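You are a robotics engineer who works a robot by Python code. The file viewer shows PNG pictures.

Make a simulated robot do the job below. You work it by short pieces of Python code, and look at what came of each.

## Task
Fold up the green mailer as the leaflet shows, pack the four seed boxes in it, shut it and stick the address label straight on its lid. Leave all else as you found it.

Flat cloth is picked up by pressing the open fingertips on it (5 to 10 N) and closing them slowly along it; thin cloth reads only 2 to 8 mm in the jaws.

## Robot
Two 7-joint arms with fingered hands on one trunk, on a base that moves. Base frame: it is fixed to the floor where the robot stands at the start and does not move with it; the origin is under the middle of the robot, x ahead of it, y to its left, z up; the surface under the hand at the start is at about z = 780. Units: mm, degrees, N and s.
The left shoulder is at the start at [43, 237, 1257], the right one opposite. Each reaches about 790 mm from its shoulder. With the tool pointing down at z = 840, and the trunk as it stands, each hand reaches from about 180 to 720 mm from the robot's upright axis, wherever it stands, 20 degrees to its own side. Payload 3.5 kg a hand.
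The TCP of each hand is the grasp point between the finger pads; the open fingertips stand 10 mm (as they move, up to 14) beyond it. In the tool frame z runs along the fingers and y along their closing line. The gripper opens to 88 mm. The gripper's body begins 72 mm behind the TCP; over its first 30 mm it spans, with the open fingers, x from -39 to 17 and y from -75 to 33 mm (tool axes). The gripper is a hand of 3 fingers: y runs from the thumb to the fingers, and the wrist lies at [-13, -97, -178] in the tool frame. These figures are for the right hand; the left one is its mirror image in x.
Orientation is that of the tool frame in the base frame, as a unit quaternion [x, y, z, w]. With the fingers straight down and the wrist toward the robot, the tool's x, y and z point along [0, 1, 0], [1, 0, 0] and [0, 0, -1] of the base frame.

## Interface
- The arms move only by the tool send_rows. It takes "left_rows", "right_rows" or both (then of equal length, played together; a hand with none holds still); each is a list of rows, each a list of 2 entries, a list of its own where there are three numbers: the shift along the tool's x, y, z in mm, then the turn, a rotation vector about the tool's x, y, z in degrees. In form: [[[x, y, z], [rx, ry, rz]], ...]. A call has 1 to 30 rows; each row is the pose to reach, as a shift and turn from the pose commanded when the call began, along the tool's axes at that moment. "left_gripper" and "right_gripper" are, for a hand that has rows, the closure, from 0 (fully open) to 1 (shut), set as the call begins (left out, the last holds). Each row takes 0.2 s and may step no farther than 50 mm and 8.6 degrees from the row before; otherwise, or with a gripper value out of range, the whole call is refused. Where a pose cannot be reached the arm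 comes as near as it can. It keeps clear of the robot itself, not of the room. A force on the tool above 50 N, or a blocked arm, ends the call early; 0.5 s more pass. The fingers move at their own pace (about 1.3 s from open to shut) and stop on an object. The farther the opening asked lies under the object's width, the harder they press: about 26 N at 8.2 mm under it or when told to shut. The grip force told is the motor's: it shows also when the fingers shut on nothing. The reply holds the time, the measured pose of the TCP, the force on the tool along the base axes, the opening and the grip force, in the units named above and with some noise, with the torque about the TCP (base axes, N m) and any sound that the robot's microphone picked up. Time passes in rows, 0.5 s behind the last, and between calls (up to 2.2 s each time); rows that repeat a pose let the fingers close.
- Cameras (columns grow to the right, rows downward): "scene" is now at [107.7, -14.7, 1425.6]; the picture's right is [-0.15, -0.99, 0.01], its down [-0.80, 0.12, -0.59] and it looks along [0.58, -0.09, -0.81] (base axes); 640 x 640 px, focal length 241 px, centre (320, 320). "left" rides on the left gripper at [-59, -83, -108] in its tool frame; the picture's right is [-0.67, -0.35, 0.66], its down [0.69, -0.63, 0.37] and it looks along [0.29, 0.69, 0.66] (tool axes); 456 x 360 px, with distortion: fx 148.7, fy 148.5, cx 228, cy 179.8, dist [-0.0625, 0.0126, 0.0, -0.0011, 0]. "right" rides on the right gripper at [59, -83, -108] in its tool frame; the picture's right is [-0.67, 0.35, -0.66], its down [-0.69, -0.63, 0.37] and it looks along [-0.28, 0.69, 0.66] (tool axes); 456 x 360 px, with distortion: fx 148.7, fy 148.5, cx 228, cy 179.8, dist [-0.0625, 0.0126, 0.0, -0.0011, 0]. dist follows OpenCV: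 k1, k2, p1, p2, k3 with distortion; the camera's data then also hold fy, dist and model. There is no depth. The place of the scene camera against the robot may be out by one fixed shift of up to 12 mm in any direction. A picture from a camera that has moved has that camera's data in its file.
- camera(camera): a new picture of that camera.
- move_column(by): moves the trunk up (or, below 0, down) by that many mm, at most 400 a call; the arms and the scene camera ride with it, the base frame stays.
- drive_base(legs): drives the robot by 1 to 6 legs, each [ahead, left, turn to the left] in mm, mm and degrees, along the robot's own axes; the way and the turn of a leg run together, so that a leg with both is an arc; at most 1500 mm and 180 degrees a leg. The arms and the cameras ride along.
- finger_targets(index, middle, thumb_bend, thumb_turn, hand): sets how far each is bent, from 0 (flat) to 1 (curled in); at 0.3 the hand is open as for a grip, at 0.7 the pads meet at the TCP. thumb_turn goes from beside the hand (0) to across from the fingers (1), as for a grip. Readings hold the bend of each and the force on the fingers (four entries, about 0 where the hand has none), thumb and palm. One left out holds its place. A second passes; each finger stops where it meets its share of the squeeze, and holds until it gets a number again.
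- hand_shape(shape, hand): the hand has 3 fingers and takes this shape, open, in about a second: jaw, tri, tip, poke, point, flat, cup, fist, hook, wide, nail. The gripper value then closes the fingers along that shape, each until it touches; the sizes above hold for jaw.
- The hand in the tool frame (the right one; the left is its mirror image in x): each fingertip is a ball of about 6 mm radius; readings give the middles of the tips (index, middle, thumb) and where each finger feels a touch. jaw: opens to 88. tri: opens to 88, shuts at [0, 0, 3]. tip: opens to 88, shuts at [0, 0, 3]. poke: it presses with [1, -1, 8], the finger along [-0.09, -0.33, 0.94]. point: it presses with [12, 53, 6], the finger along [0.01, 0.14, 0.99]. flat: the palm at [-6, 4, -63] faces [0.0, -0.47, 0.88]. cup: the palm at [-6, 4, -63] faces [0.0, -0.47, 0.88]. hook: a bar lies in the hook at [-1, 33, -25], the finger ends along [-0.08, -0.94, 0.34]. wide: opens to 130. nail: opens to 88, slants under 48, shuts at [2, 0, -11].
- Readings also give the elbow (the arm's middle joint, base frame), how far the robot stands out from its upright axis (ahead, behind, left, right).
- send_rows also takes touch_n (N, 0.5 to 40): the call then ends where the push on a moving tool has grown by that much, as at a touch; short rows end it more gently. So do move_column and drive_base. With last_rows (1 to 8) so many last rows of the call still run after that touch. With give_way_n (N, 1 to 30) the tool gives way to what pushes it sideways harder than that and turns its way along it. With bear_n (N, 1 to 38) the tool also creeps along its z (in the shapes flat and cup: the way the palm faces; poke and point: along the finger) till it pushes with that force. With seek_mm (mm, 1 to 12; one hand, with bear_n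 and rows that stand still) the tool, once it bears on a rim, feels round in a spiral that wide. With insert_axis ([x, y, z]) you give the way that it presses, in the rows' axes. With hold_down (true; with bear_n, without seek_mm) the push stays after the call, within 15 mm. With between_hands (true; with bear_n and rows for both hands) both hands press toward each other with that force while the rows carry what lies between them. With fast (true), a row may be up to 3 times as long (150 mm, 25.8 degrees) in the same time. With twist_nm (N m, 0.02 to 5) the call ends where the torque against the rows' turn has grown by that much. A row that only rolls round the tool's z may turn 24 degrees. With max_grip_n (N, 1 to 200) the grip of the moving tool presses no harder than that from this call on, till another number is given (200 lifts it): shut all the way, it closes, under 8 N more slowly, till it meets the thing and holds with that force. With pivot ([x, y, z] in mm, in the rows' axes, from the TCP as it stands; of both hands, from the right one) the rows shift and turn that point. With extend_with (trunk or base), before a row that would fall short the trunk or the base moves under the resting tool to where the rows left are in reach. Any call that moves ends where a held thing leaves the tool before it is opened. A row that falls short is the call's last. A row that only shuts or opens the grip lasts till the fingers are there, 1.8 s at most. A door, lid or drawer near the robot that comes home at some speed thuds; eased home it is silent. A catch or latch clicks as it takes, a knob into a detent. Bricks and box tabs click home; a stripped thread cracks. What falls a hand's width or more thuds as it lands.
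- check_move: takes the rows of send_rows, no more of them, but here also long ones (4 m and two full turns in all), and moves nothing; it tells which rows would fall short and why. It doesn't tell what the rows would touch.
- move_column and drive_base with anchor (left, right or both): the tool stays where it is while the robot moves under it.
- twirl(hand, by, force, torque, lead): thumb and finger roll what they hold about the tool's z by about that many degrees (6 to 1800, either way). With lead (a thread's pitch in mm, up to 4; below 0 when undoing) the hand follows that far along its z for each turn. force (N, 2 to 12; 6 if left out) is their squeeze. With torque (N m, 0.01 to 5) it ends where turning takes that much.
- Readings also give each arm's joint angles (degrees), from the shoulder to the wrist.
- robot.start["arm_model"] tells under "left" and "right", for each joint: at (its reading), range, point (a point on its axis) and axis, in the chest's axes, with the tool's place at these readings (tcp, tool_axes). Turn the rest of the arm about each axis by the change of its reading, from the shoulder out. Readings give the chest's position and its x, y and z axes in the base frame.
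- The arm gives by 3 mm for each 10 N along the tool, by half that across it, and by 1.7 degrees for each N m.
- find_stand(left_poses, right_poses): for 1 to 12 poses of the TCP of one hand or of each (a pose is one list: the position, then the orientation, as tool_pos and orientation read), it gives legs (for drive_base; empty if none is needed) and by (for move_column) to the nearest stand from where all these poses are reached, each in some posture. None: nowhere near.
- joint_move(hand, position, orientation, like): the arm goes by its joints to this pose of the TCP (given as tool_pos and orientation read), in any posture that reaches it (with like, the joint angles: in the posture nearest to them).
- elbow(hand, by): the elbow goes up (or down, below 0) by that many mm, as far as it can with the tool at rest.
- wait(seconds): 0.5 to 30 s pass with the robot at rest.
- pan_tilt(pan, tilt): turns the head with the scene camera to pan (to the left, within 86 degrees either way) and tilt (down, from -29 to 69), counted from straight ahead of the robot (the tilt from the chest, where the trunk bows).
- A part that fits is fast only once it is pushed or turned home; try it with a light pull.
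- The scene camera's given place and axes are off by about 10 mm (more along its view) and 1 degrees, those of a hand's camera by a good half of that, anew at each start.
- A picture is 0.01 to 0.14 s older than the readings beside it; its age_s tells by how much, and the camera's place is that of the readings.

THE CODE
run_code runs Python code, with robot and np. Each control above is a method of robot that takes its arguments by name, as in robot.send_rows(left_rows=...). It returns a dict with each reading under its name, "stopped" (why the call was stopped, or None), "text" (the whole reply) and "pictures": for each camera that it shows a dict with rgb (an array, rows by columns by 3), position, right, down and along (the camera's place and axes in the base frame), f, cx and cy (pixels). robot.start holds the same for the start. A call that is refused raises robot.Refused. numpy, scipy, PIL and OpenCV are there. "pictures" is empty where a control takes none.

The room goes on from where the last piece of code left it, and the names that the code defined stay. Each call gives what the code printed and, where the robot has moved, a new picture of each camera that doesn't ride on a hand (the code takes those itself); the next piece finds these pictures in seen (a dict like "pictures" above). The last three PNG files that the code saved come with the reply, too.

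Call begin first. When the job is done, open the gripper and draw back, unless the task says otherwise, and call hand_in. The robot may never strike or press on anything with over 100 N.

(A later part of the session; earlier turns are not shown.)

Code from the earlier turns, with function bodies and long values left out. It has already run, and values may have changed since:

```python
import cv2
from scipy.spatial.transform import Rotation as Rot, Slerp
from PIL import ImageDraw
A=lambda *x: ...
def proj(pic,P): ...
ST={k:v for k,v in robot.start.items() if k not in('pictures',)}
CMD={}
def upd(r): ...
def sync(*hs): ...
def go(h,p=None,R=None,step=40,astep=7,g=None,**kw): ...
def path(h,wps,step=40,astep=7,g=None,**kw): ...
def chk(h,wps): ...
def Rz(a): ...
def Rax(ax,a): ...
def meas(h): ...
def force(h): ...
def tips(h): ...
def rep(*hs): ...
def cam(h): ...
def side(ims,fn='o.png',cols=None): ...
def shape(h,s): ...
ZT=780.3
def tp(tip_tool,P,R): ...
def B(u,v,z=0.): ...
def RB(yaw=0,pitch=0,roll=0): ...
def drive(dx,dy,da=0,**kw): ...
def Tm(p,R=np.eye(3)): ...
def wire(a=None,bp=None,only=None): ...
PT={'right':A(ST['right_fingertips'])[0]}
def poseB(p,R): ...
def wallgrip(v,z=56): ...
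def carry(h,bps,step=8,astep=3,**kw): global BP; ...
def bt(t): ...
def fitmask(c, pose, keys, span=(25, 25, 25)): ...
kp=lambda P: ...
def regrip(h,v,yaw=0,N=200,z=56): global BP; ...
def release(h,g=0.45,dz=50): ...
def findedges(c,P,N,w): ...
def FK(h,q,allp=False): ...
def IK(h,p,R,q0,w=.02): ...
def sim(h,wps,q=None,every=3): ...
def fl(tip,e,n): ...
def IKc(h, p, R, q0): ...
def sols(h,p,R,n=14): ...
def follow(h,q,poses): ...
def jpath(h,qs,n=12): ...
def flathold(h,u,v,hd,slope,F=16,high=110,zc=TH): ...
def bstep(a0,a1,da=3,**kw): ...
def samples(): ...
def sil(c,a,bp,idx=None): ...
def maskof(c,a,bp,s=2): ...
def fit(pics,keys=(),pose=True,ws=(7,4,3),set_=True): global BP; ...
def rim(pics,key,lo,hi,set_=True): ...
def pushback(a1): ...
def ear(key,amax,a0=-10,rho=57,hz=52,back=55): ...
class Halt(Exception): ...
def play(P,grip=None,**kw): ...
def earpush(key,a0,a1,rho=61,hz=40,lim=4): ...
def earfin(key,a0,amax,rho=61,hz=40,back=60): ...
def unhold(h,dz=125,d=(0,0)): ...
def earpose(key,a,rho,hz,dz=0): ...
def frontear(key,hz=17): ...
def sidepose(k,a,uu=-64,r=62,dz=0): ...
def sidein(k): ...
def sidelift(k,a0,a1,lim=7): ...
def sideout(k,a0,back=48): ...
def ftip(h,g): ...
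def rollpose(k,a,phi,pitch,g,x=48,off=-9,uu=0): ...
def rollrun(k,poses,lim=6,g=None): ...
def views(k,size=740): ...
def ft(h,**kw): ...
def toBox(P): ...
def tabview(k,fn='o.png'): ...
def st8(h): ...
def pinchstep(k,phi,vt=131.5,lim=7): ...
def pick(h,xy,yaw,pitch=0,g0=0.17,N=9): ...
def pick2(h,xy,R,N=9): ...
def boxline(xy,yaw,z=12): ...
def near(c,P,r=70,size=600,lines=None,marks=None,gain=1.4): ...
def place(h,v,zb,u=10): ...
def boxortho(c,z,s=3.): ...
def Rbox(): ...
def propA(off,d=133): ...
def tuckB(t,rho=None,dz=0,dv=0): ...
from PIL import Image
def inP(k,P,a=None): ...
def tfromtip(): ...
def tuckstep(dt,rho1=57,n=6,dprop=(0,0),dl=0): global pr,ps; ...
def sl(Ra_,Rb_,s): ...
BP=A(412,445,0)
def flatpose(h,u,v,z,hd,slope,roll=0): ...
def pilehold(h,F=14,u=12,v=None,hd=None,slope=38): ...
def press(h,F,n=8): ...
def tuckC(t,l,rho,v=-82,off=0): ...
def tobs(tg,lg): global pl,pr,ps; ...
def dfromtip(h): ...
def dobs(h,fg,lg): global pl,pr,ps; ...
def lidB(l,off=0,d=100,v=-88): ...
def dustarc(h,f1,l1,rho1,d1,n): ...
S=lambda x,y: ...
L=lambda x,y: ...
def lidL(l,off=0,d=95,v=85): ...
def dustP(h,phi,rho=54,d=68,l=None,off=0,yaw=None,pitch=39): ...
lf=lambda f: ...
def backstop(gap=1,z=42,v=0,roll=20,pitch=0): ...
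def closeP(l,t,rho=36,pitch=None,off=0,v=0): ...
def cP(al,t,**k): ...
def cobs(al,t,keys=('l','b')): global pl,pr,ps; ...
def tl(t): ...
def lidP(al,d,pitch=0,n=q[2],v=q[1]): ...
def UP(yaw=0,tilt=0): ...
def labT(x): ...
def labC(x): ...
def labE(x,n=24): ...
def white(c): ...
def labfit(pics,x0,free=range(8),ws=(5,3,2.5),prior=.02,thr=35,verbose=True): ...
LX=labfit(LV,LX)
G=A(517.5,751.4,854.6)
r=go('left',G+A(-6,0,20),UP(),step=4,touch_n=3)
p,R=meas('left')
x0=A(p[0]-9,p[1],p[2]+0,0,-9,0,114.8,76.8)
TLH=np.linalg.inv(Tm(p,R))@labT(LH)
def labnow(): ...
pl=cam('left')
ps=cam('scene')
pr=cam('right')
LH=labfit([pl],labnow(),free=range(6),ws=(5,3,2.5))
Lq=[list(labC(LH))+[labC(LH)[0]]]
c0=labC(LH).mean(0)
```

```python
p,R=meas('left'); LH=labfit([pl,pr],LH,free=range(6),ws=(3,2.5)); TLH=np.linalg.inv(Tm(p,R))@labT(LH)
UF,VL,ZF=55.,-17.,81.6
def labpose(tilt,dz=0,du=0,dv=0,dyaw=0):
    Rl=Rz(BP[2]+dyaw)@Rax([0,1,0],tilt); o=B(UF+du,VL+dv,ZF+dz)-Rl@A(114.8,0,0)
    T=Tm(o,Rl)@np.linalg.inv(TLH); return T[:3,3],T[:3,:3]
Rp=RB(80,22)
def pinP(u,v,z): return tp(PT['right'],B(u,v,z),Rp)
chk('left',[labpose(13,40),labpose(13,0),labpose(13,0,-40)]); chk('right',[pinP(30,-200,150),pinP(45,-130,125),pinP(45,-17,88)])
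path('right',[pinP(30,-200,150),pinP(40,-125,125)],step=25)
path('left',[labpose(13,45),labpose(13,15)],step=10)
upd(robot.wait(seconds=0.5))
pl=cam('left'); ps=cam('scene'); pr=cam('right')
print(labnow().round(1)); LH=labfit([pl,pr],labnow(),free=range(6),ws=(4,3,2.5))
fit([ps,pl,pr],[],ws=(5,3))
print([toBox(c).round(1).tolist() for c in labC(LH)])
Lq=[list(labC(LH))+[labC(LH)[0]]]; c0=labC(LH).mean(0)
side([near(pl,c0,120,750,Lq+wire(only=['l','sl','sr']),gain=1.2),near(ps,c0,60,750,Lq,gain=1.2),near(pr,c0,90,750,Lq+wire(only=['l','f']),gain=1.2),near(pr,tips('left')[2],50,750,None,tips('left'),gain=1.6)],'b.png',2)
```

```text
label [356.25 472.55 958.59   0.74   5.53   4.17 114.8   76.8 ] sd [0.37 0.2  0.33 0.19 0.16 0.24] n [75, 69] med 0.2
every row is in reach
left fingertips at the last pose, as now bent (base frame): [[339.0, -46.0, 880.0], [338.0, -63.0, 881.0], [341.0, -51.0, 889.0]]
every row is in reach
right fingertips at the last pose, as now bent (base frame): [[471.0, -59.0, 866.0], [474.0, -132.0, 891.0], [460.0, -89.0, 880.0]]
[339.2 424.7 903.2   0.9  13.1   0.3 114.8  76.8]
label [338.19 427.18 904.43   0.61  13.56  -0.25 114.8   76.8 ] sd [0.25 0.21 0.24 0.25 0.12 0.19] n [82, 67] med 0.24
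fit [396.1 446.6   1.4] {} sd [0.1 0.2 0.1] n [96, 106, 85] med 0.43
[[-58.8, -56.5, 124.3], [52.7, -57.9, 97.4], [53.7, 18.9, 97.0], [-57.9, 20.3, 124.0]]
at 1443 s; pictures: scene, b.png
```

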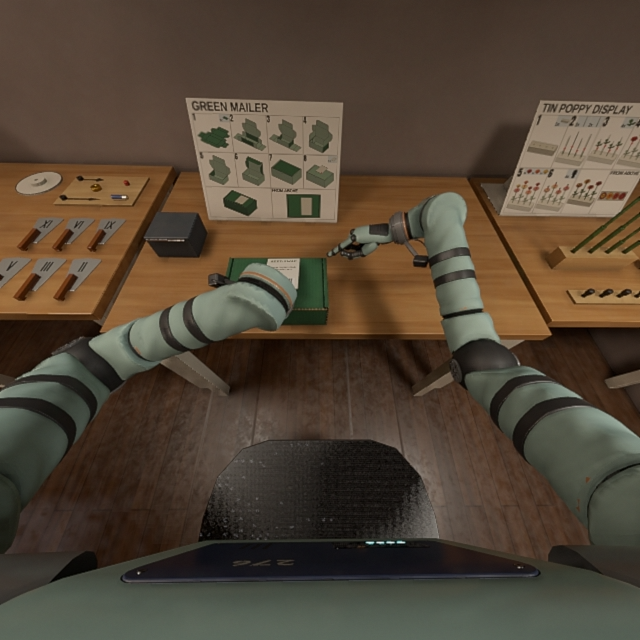

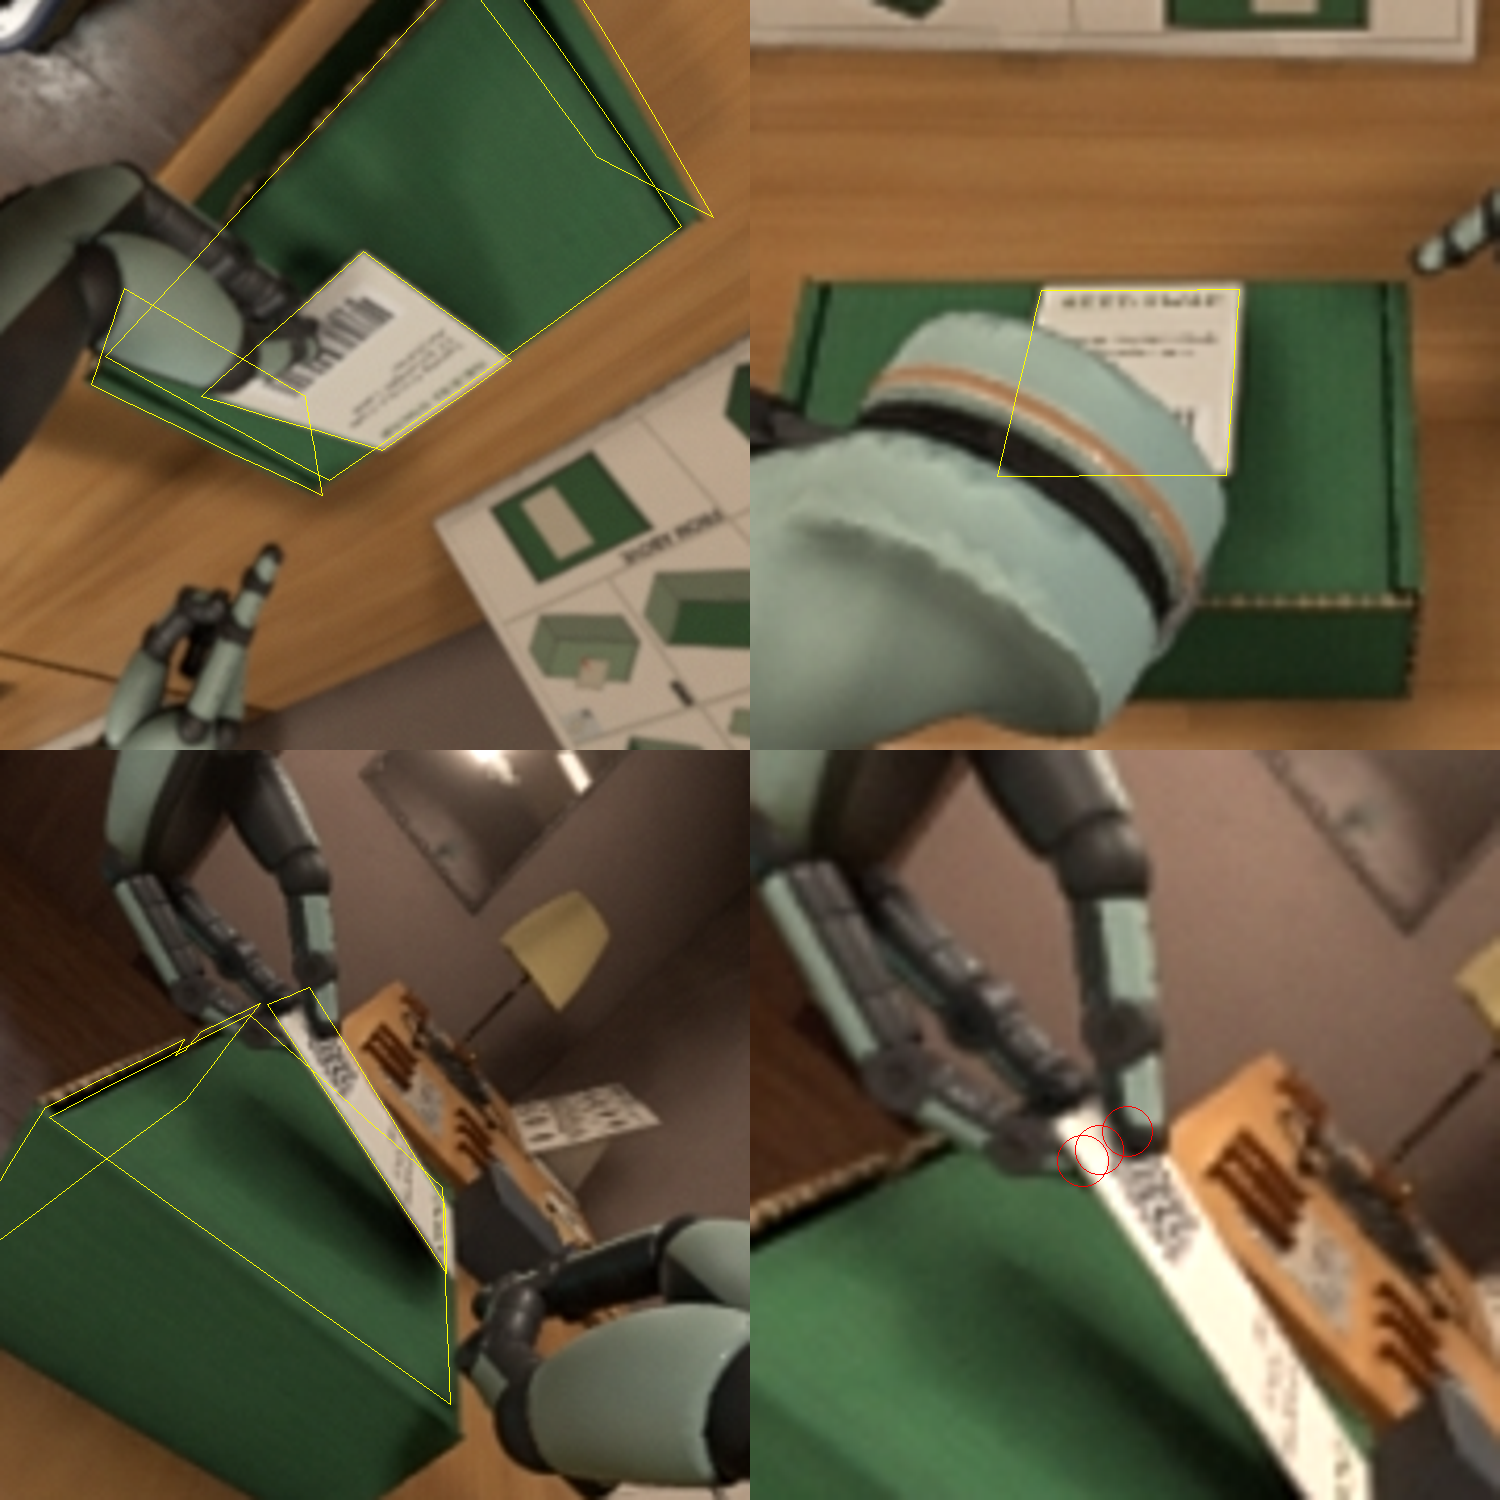

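```python
for c in (ps,pl,pr): fit([c],[],ws=(4,3),set_=False)
print([toBox(t).round(1).tolist() for t in tips('left')])
u=np.arange(-140,80,.2); z=np.arange(180,60,-.2); UU,ZZ=np.meshgrid(u,z)
P=np.stack([UU.ravel(),np.full(UU.size,-28.),ZZ.ravel()],1)@Rz(BP[2]).T+A(BP[0],BP[1],ZT)
uv=proj(pr,P).astype(np.float32)-.5
im=cv2.remap(np.clip(np.asarray(pr['rgb'],float)*1.6,0,255).astype(np.uint8),uv[:,0].reshape(UU.shape),uv[:,1].reshape(UU.shape),cv2.INTER_CUBIC)
im=Image.fromarray(im); d=ImageDraw.Draw(im)
for uu in range(-140,80,20):
    for zz in range(60,180,20):
        x,y=(uu+140)*5,(180-zz)*5; d.line([(x-3,y),(x+3,y)],fill='yellow'); d.line([(x,y-3),(x,y+3)],fill='yellow')
    d.text(((uu+140)*5,2),str(uu),fill='yellow')
for zz in range(60,180,20): d.text((2,(180-zz)*5-10),str(zz),fill='yellow')
im.save('b.png')
```

```text
fit [397.6 445.    0.3] {} sd [0.3 0.4 0.2] n [101] med 0.25
fit [395.1 447.5   0.9] {} sd [0.2 0.4 0.2] n [93] med 0.16
fit [398.  446.8   0.6] {} sd [0.5 0.2 0.3] n [84] med 0.17
[[-46.7, -13.6, 115.1], [-47.1, -30.9, 115.2], [-44.7, -19.6, 123.7]]
at 1443 s; pictures: b.png
```

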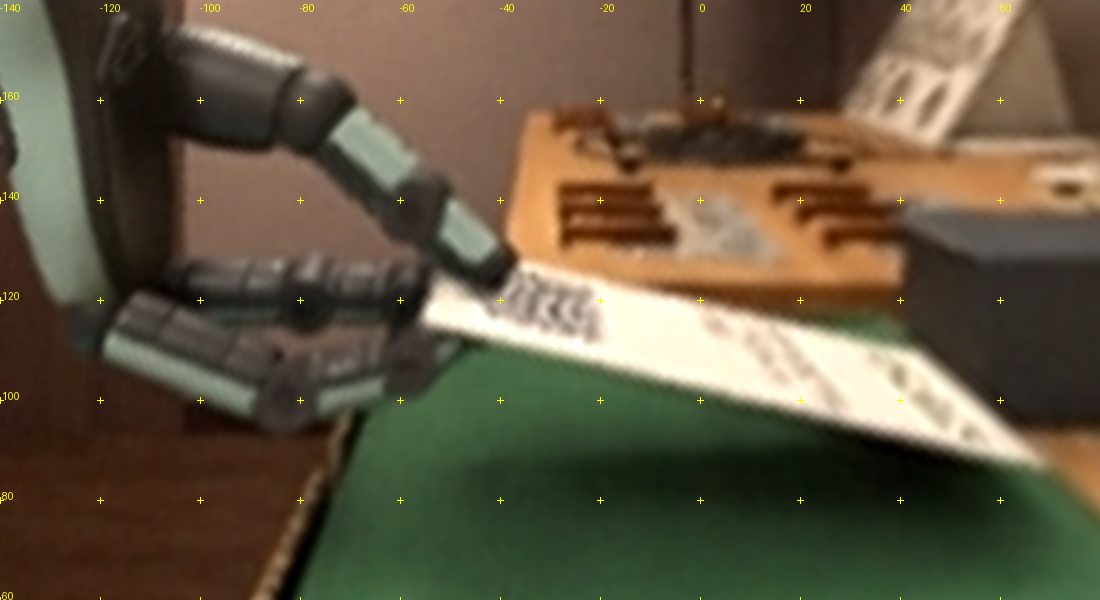

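```python
BP=A(396.8,446.6,0.75)
p,R=meas('left'); TLH=np.linalg.inv(Tm(p,R))@labT(LH)
path('right',[pinP(45,-85,105),pinP(45,-85,94)],step=12)
r=go('right',*pinP(45,-85,82),step=1,touch_n=1.2)
print(toBox(tips('right')[0]).round(1),ST['right_finger forces'],force('right').round(1),ST['right_touch'],ST['right_fingertips'])
ZTIP=toBox(tips('right')[0])[2]
path('right',[pinP(45,-85,115)],step=10)
```

```text
>> stopped in row 11 (right hand): the force on the tool changed by as much as was asked; the commanded pose now lies on the row's line, as far along as the tool got
[ 46.6 -85.7  88.8] [0.1, 0.1, 0.0, 0.1, 0.1, 0.0] [ 0.5 -0.3 -0.6] [None, None, [3.6, -49.7, 4.9]] [[10.3, 52.6, -1.9], [-7.6, -6.2, -48.7], [14.4, 26.1, -23.4]]
at 1449 s; pictures: scene
```

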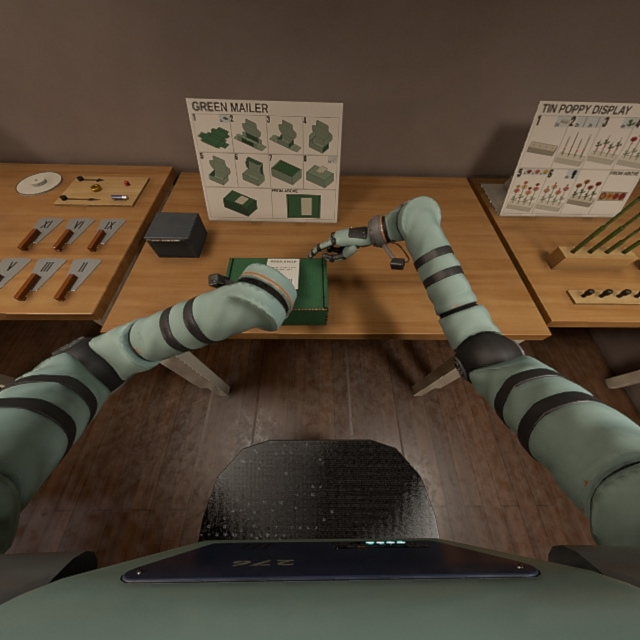

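```python
def feel(u,v,z0,z1,thr=0.5,st=0.8,pose=None):
    pose=pose or pinP
    for z in np.arange(z0,z1,-st):
        play({'right':[pose(u,v,z)]})
        f=ST['right_finger forces'][0]
        if f>thr: break
    print('cmd',round(z,1),'tip',toBox(tips('right')[0]).round(1),'f',f,ST['right_touch'][0],ST['right_fingertips'][0]); return z
path('right',[pinP(45,-85,91)],step=10)
zc=feel(45,-85,90,80)
path('right',[pinP(45,-85,115)],step=10)
```

```text
cmd 82.8 tip [ 44.7 -86.2  82.7] f 1.4 [10.2, 51.7, 4.0] [11.6, 53.1, 0.2]
at 1456 s; pictures: scene
```

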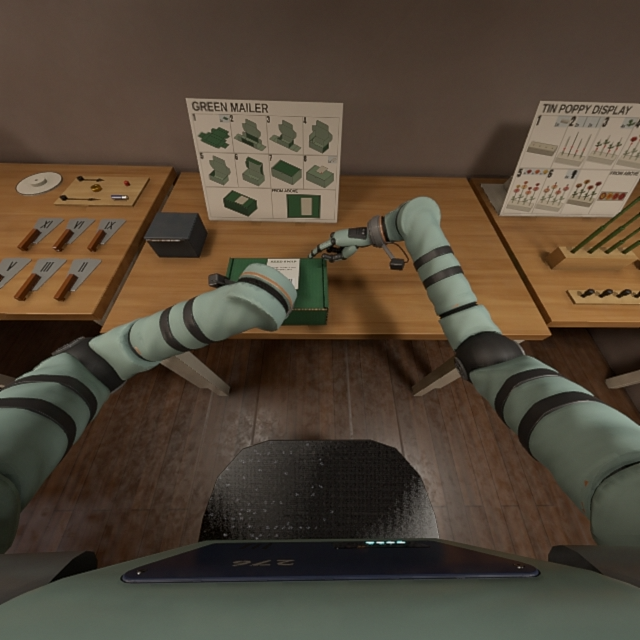

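```python
ZF=80.
path('right',[pinP(40,-110,112)],step=12)
path('left',[labpose(16.5,12),labpose(16.5,2)],step=4,astep=1.5,touch_n=3)
upd(robot.wait(seconds=0.5))
def lobs():
    global pl,ps,pr,LH
    pl=cam('left'); ps=cam('scene'); pr=cam('right')
    print('pred',labnow().round(1)); LH=labfit([pl,pr],labnow(),free=range(6),ws=(4,3,2.5))
    print([toBox(c).round(1).tolist() for c in labC(LH)],ST['left_finger forces'],force('left').round(1))
    Lq=[list(labC(LH))+[labC(LH)[0]]]; c0=labC(LH).mean(0)
    side([near(pl,c0,120,750,Lq,gain=1.2),near(ps,c0,60,750,None,gain=1.2),sideview(pr),near(pr,c0,90,750,None,gain=1.4)],'b.png',2)
def sideview(c,v=-28.,s=3.4):
    u=np.arange(-140,80,1/s); z=np.arange(200,40,-1/s); UU,ZZ=np.meshgrid(u,z)
    P=np.stack([UU.ravel(),np.full(UU.size,v),ZZ.ravel()],1)@Rz(BP[2]).T+A(BP[0],BP[1],ZT)
    uv=proj(c,P).astype(np.float32)-.5
    im=Image.fromarray(cv2.remap(np.clip(np.asarray(c['rgb'],float)*1.6,0,255).astype(np.uint8),uv[:,0].reshape(UU.shape),uv[:,1].reshape(UU.shape),cv2.INTER_CUBIC)); d=ImageDraw.Draw(im)
    for uu in range(-140,80,20):
        for zz in range(60,200,20):
            x,y=(uu+140)*s,(200-zz)*s; d.line([(x-3,y),(x+3,y)],fill='yellow'); d.line([(x,y-3),(x,y+3)],fill='yellow')
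        d.text(((uu+140)*s,2),str(uu),fill='yellow')
    for zz in range(60,200,20): d.text((2,(200-zz)*s-10),str(zz),fill='yellow')
    return im
lobs()
for c in (ps,pl,pr): fit([c],[],ws=(4,3),set_=False)
```

```text
pred [342.9 430.3 895.    0.5  16.2  -0.2 114.8  76.8]
label [342.12 428.06 895.1    1.05  16.1    0.52 114.8   76.8 ] sd [0.24 0.22 0.23 0.29 0.12 0.2 ] n [81, 67] med 0.25
[[-54.8, -56.2, 114.5], [55.5, -55.6, 82.6], [55.3, 21.1, 83.3], [-55.0, 20.6, 115.1]] [9.6, 4.4, 0.1, 0.1, 13.9, 0.1] [ 0.2 -0.4  0.3]
fit [397.7 444.9   0.1] {} sd [0.3 0.4 0.2] n [116] med 0.29
fit [394.8 446.7   0.7] {} sd [0.2 0.4 0.1] n [109] med 0.16
fit [397.7 447.3   0.5] {} sd [0.3 0.2 0.2] n [85] med 0.15
at 1458 s; pictures: scene, b.png
```

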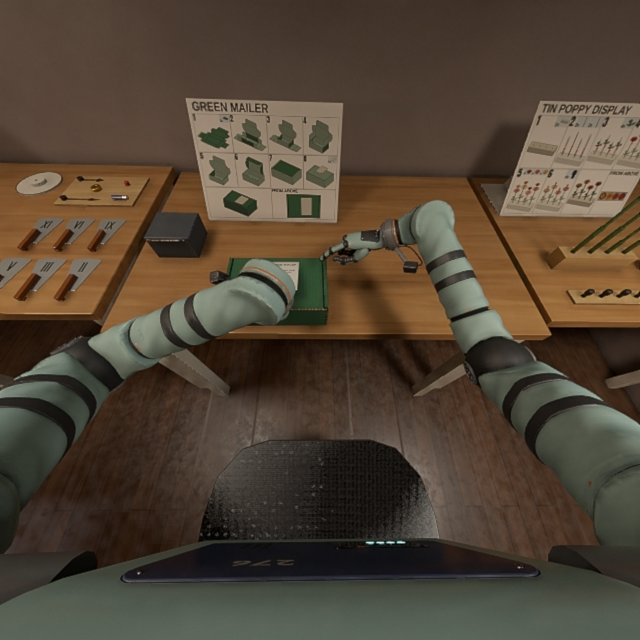

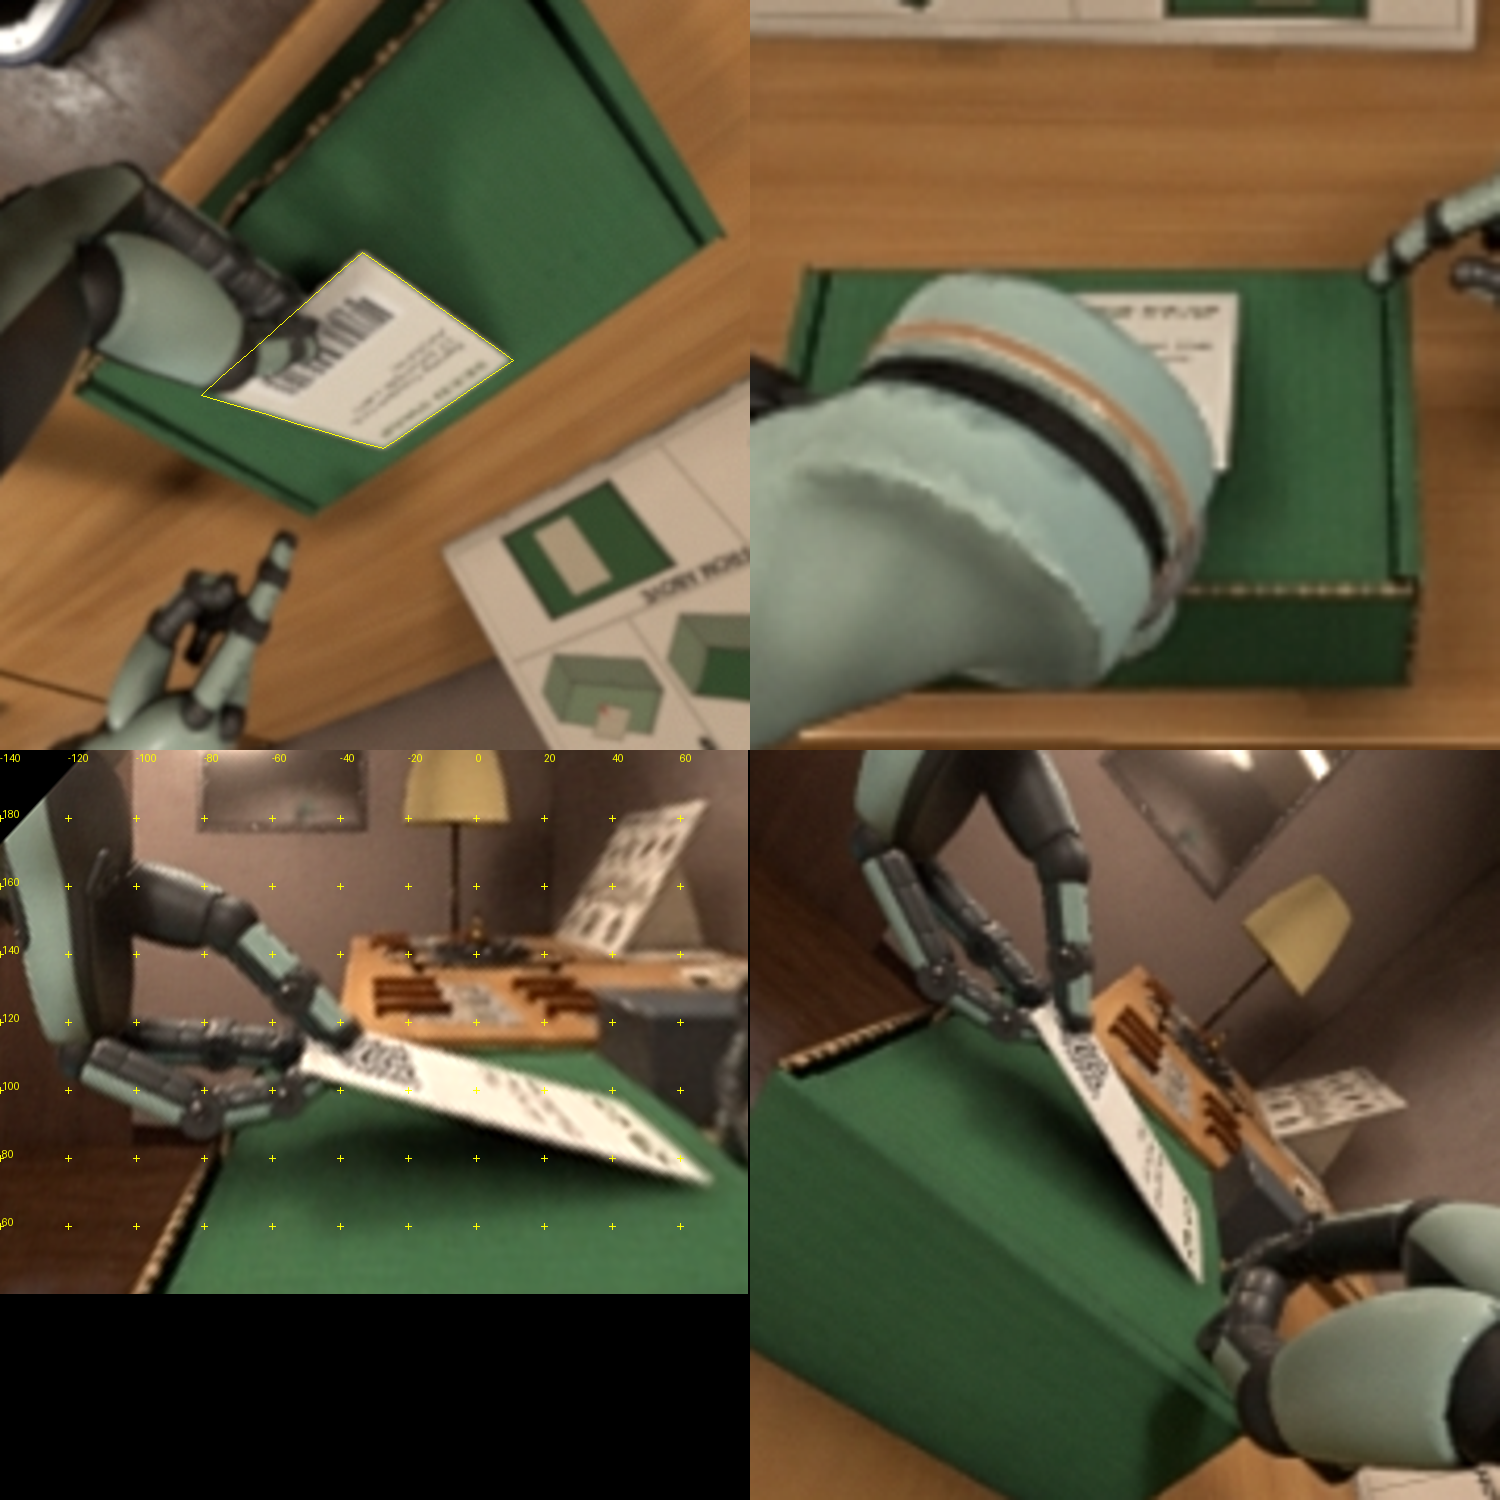

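```python
path('left',[labpose(16.5,-0.8,du=-1.5,dyaw=-0.3)],step=1.5)
path('right',[pinP(44,-60,108),pinP(44,-17,104),pinP(44,-17,93)],step=10)
zc=feel(44,-17,92,82,thr=0.5,st=0.7)
print(ST['left_finger forces'])
lobs()
```

```text
cmd 87.8 tip [ 43.4 -17.3  87.9] f 0.8 [13.5, 52.2, 4.6] [12.3, 53.3, -1.3]
[9.8, 4.2, 0.0, 0.0, 14.1, 0.1]
pred [341.4 429.4 892.4   0.7  16.4   0.3 114.8  76.8]
label [339.58 427.85 891.38   0.85  15.08   0.36 114.8   76.8 ] sd [0.23 0.2  0.17 0.22 0.12 0.15] n [68, 44] med 0.19
[[-57.5, -56.4, 110.9], [53.4, -56.2, 81.0], [53.4, 20.6, 81.5], [-57.5, 20.4, 111.3]] [9.8, 4.2, 0.0, 0.0, 14.1, 0.1] [-0.5 -0.5  1.3]
at 1466 s; pictures: scene, b.png
```

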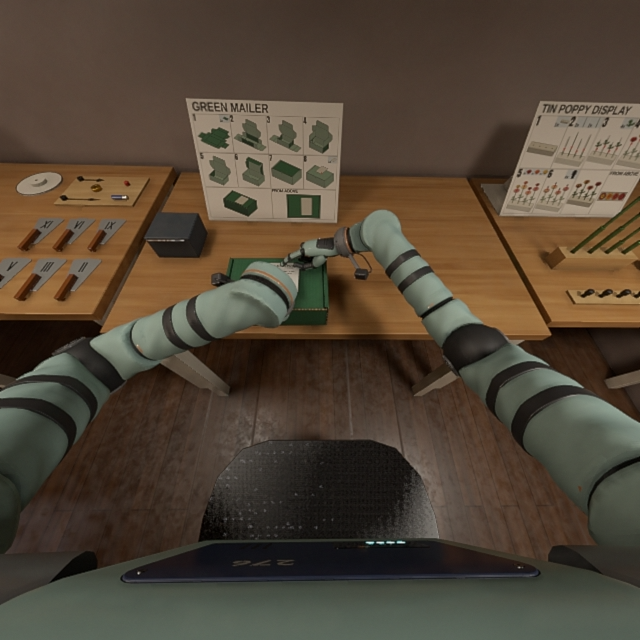

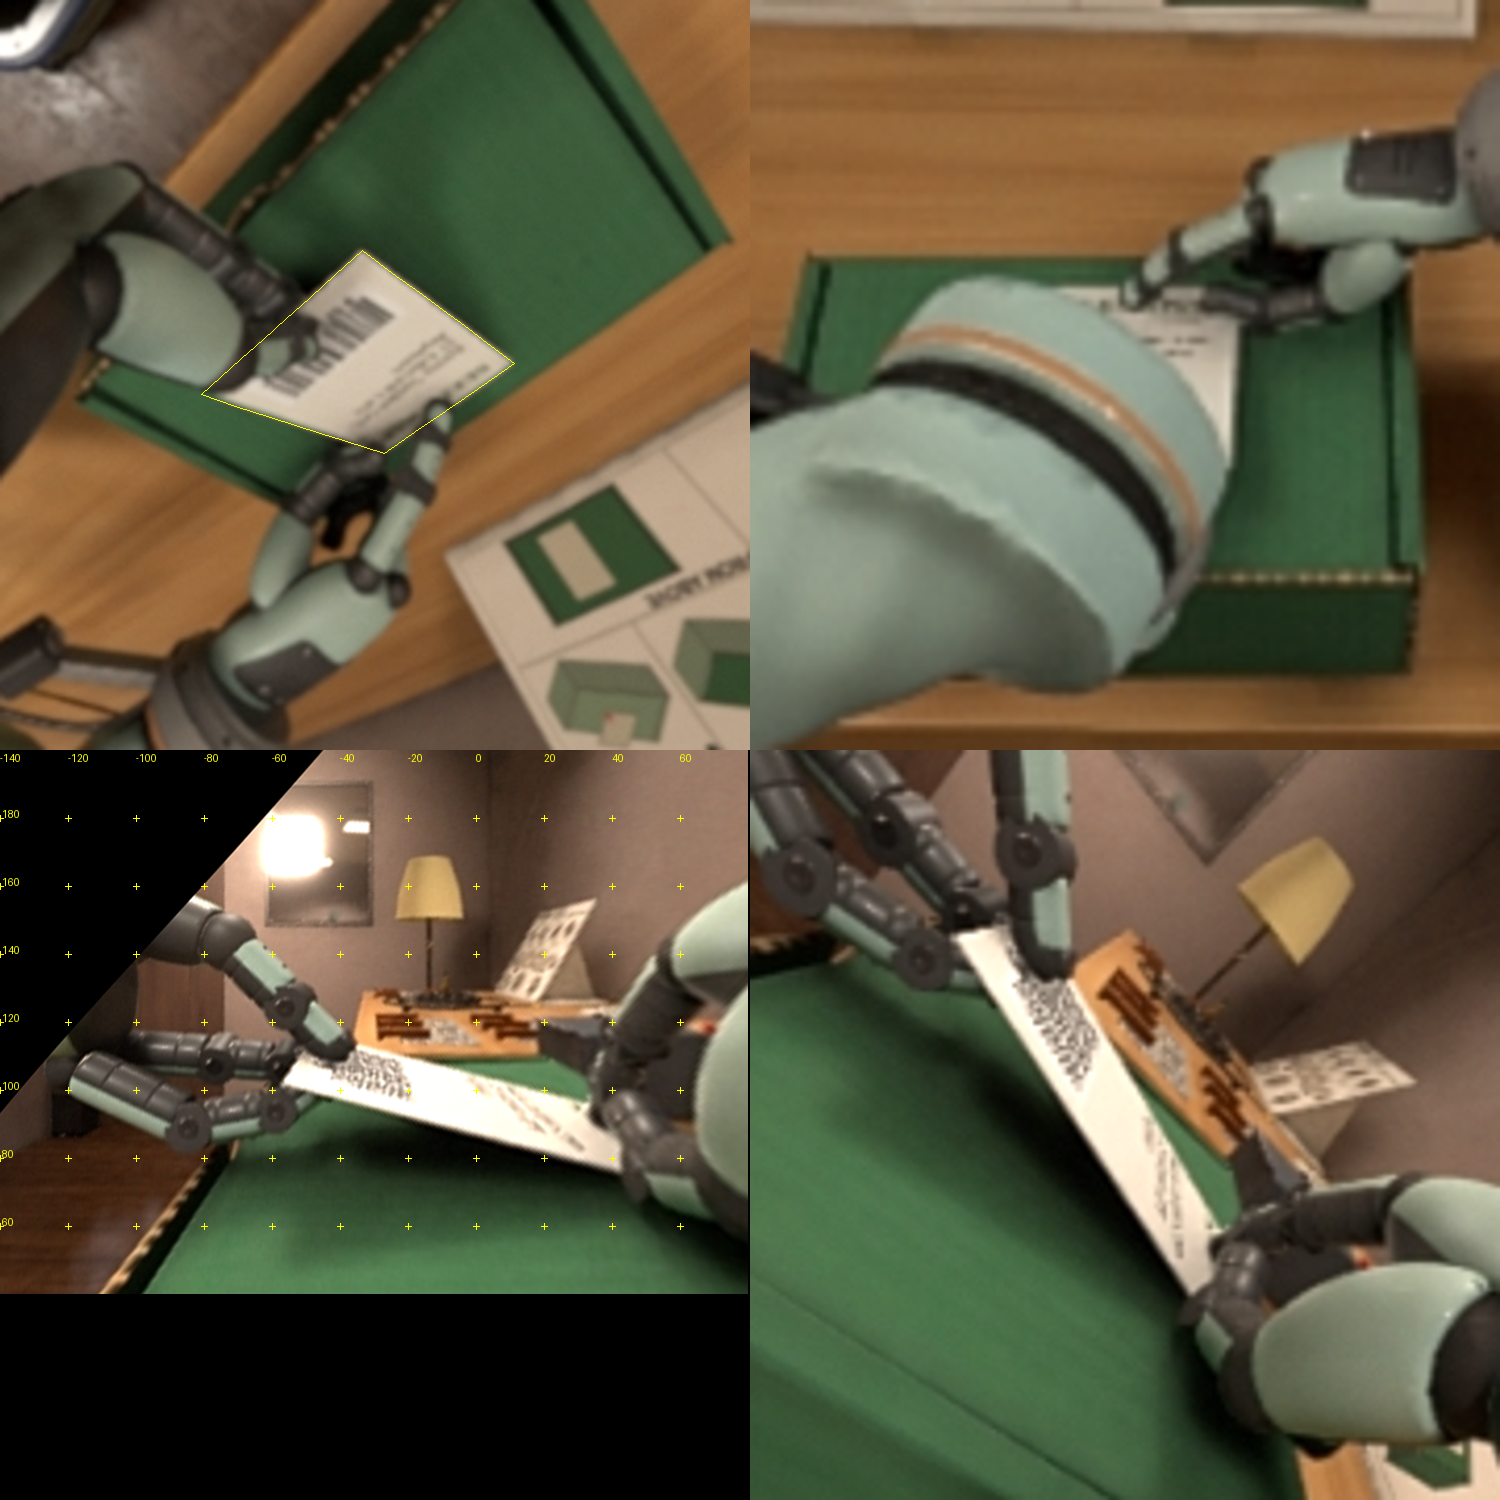

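```python
play({'right':[pinP(44,-17,zc-0.8)]})
print(ST['right_finger forces'],[ (k,ST[k]) for k in ST if 'bend' in k or 'curl' in k])
ft('left',thumb_bend=0.55)
print(ST['left_fingertips'],ST['left_finger forces'],ST['right_finger forces'])
lobs()
```

```text
[1.5, 0.1, 0.0, 0.0, 0.1, 0.1] [('left_bend', [0.7, 0.71, 0.7, 1.0]), ('right_bend', [0.28, 1.0, 0.98, 0.87])]
[-0.4  0.2 -1.2] [0.4, 0.0, 0.0, 0.0, 0.0, 0.1] 9.0 0.4 [0.7, 0.71, 0.6, 1.0] [[-45.0, -12.0, 103.0], [-44.0, -29.0, 102.0], [-36.0, -18.0, 124.0]]
[[-7.1, 1.0, 2.8], [10.2, 2.4, 3.7], [0.7, -21.8, 2.3]] [0.4, 0.0, 0.0, 0.0, 0.0, 0.1] [2.5, 0.1, 0.0, 0.1, 0.1, 0.0]
pred [341.3 429.5 892.4   0.7  16.4   0.3 114.8  76.8]
label [340.51 427.38 893.03   0.95  16.06   0.17 114.8   76.8 ] sd [0.18 0.18 0.17 0.21 0.11 0.15] n [70, 45] med 0.18
[[-56.4, -56.9, 112.6], [53.9, -56.5, 80.9], [53.7, 20.3, 81.1], [-56.6, 19.9, 112.8]] [0.4, 0.0, 0.0, 0.0, 0.0, 0.1] [-0.4  0.2 -1.2]
at 1468 s; pictures: scene, b.png
```

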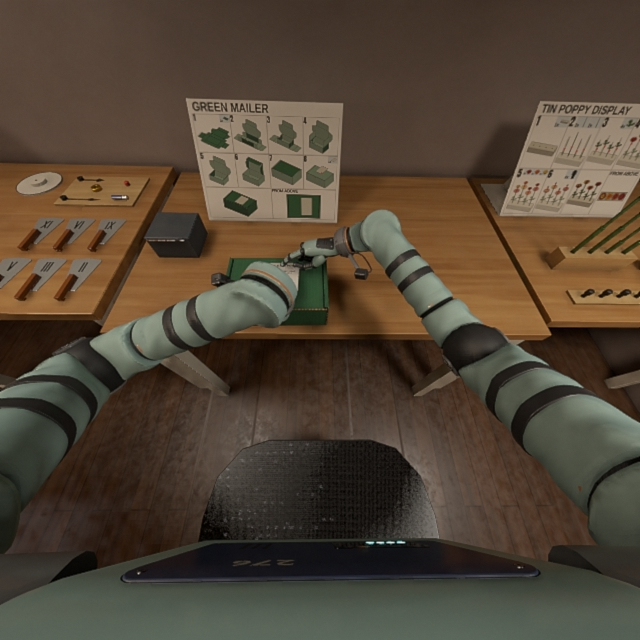

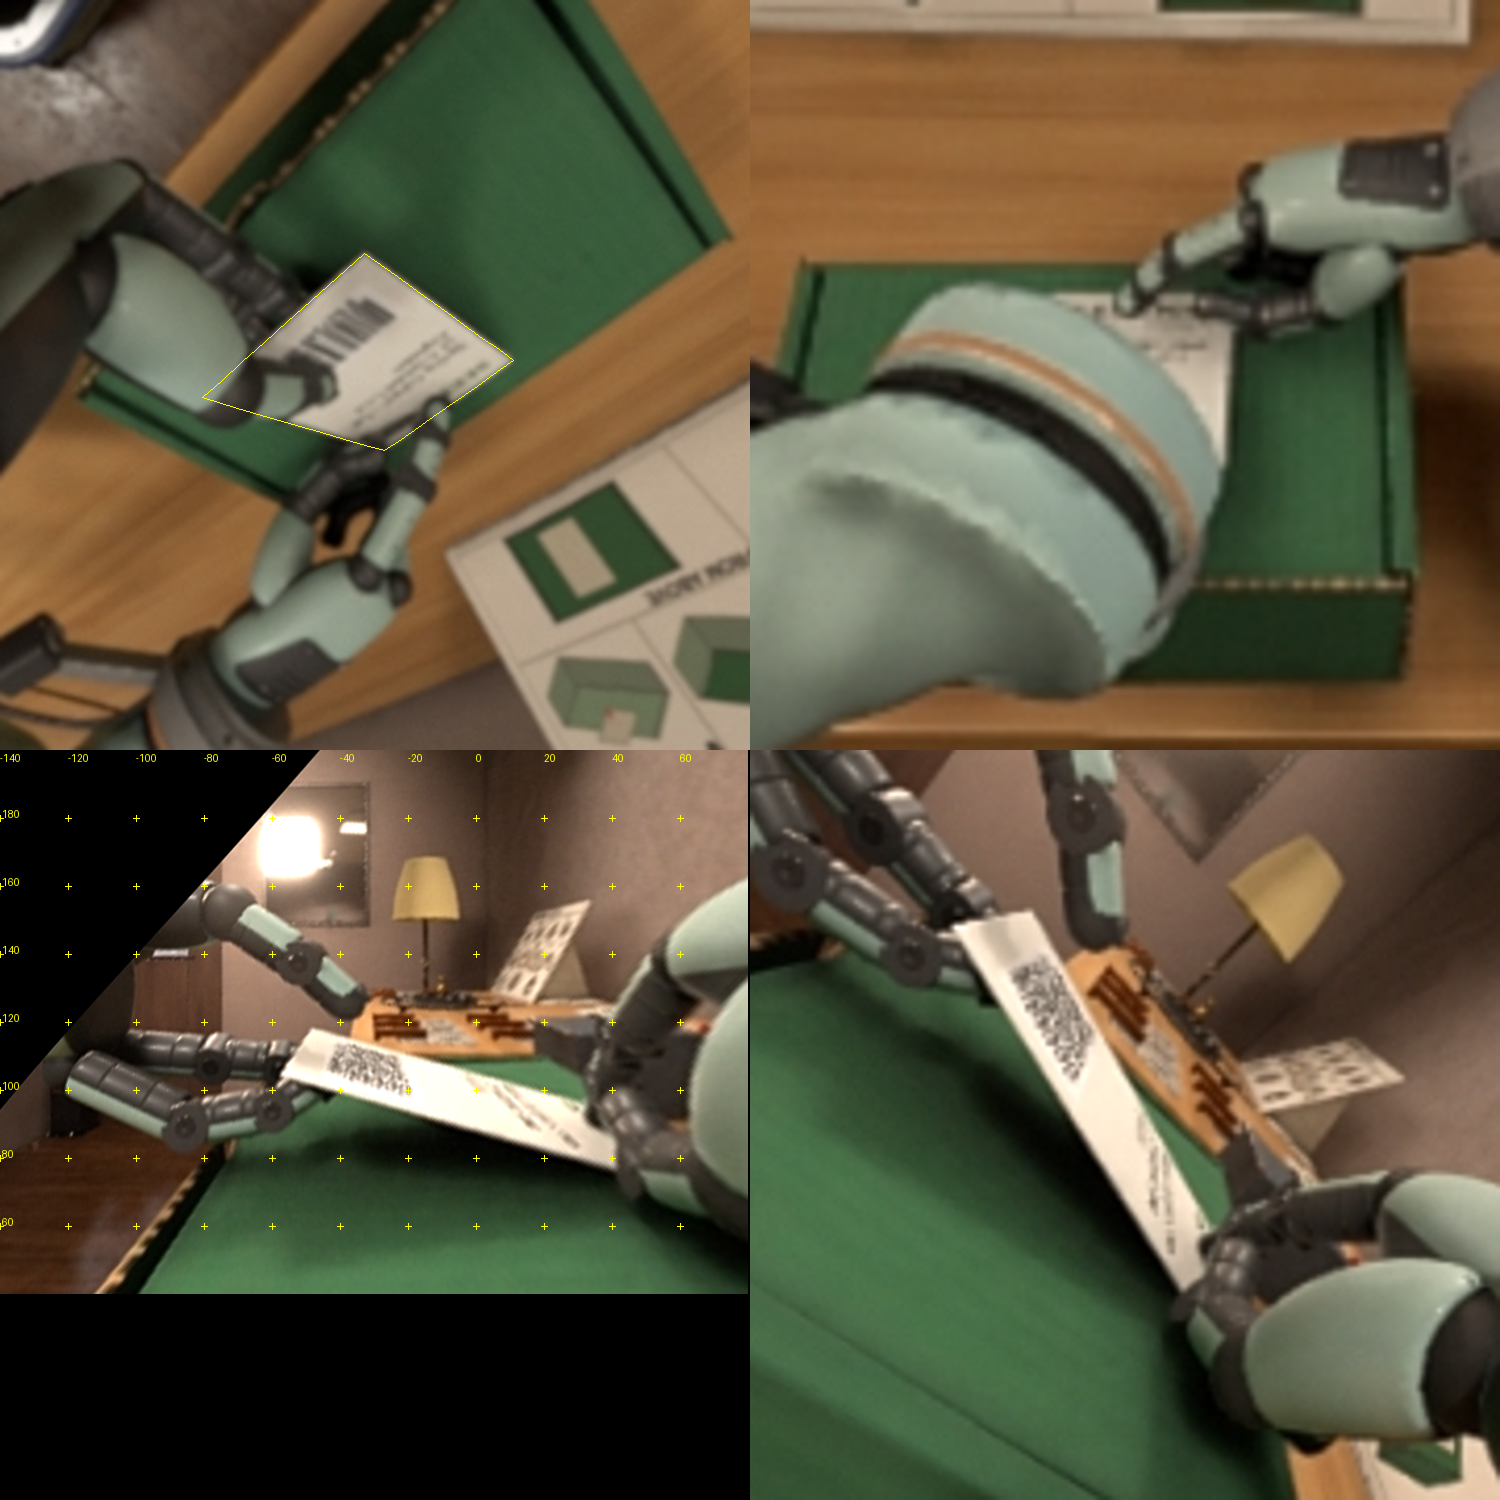

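```python
sync('left'); p0,R0=CMD['left']; pr0,Rr0=CMD['right']
e=Rz(BP[2])@A(-1,0,0)
S_=[2,4,6,8,10,12,14,16,18,20,23,27,32,38]
WL=[(p0+e*s+A(0,0,-np.interp(s,[0,5,15,22,38],[0,0,3.5,3.5,-2])),R0) for s in S_]
WRr=[(pr0+A(0,0,-np.interp(s,[0,15,22,38],[0,.5,.8,.8])),Rr0) for s in S_]
r=play({'left':WL,'right':WRr},touch_n=6)
print(ST['left_finger forces'],ST['right_finger forces']); print(r['text'][:300])
pl=cam('left'); ps=cam('scene'); pr=cam('right')
x0=A(*B(-61,-18,79.5),0.9,-1,0,114.8,76.8)
LH=labfit([pl],x0,free=[0,1,3],ws=(6,4,3,2.5))
print([toBox(c).round(1).tolist() for c in labC(LH)])
Lq=[list(labC(LH))+[labC(LH)[0]]]; c0=labC(LH).mean(0)
side([near(pl,c0,120,750,Lq,gain=1.2),near(ps,c0,60,750,None,gain=1.2),sideview(pr),near(pr,c0,90,750,None,gain=1.4)],'b.png',2)
```

```text
[0.0, 0.0, 0.1, 0.1, 0.1, 0.0] [0.0, 0.0, 0.1, 0.0, 0.0, 0.1]
time_s: 1470.8
left_tool_pos: [340.1, -51.9, 887.6]
left_orientation: [-0.587, 0.587, -0.42, 0.367]
left_wrist_force: [-0.2, -1.2, -1.1]
left_wrist_torque: [0.01, -0.02, 0.0]
left_finger_gap: 9.5
left_grip_force: 0.1
left_shape: fingers
left_bend: [0.7, 0.71, 0.6, 1.0]
left_finger forces: [0.0, 0.0,
label [334.91 425.59 859.8    1.46  -1.     0.   114.8   76.8 ] sd [0.15 0.22 0.2 ] n [76] med 0.14
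[[-61.7, -58.6, 79.5], [53.1, -57.2, 81.5], [52.1, 19.6, 81.5], [-62.6, 18.2, 79.5]]
at 1471 s; pictures: scene, b.png
```

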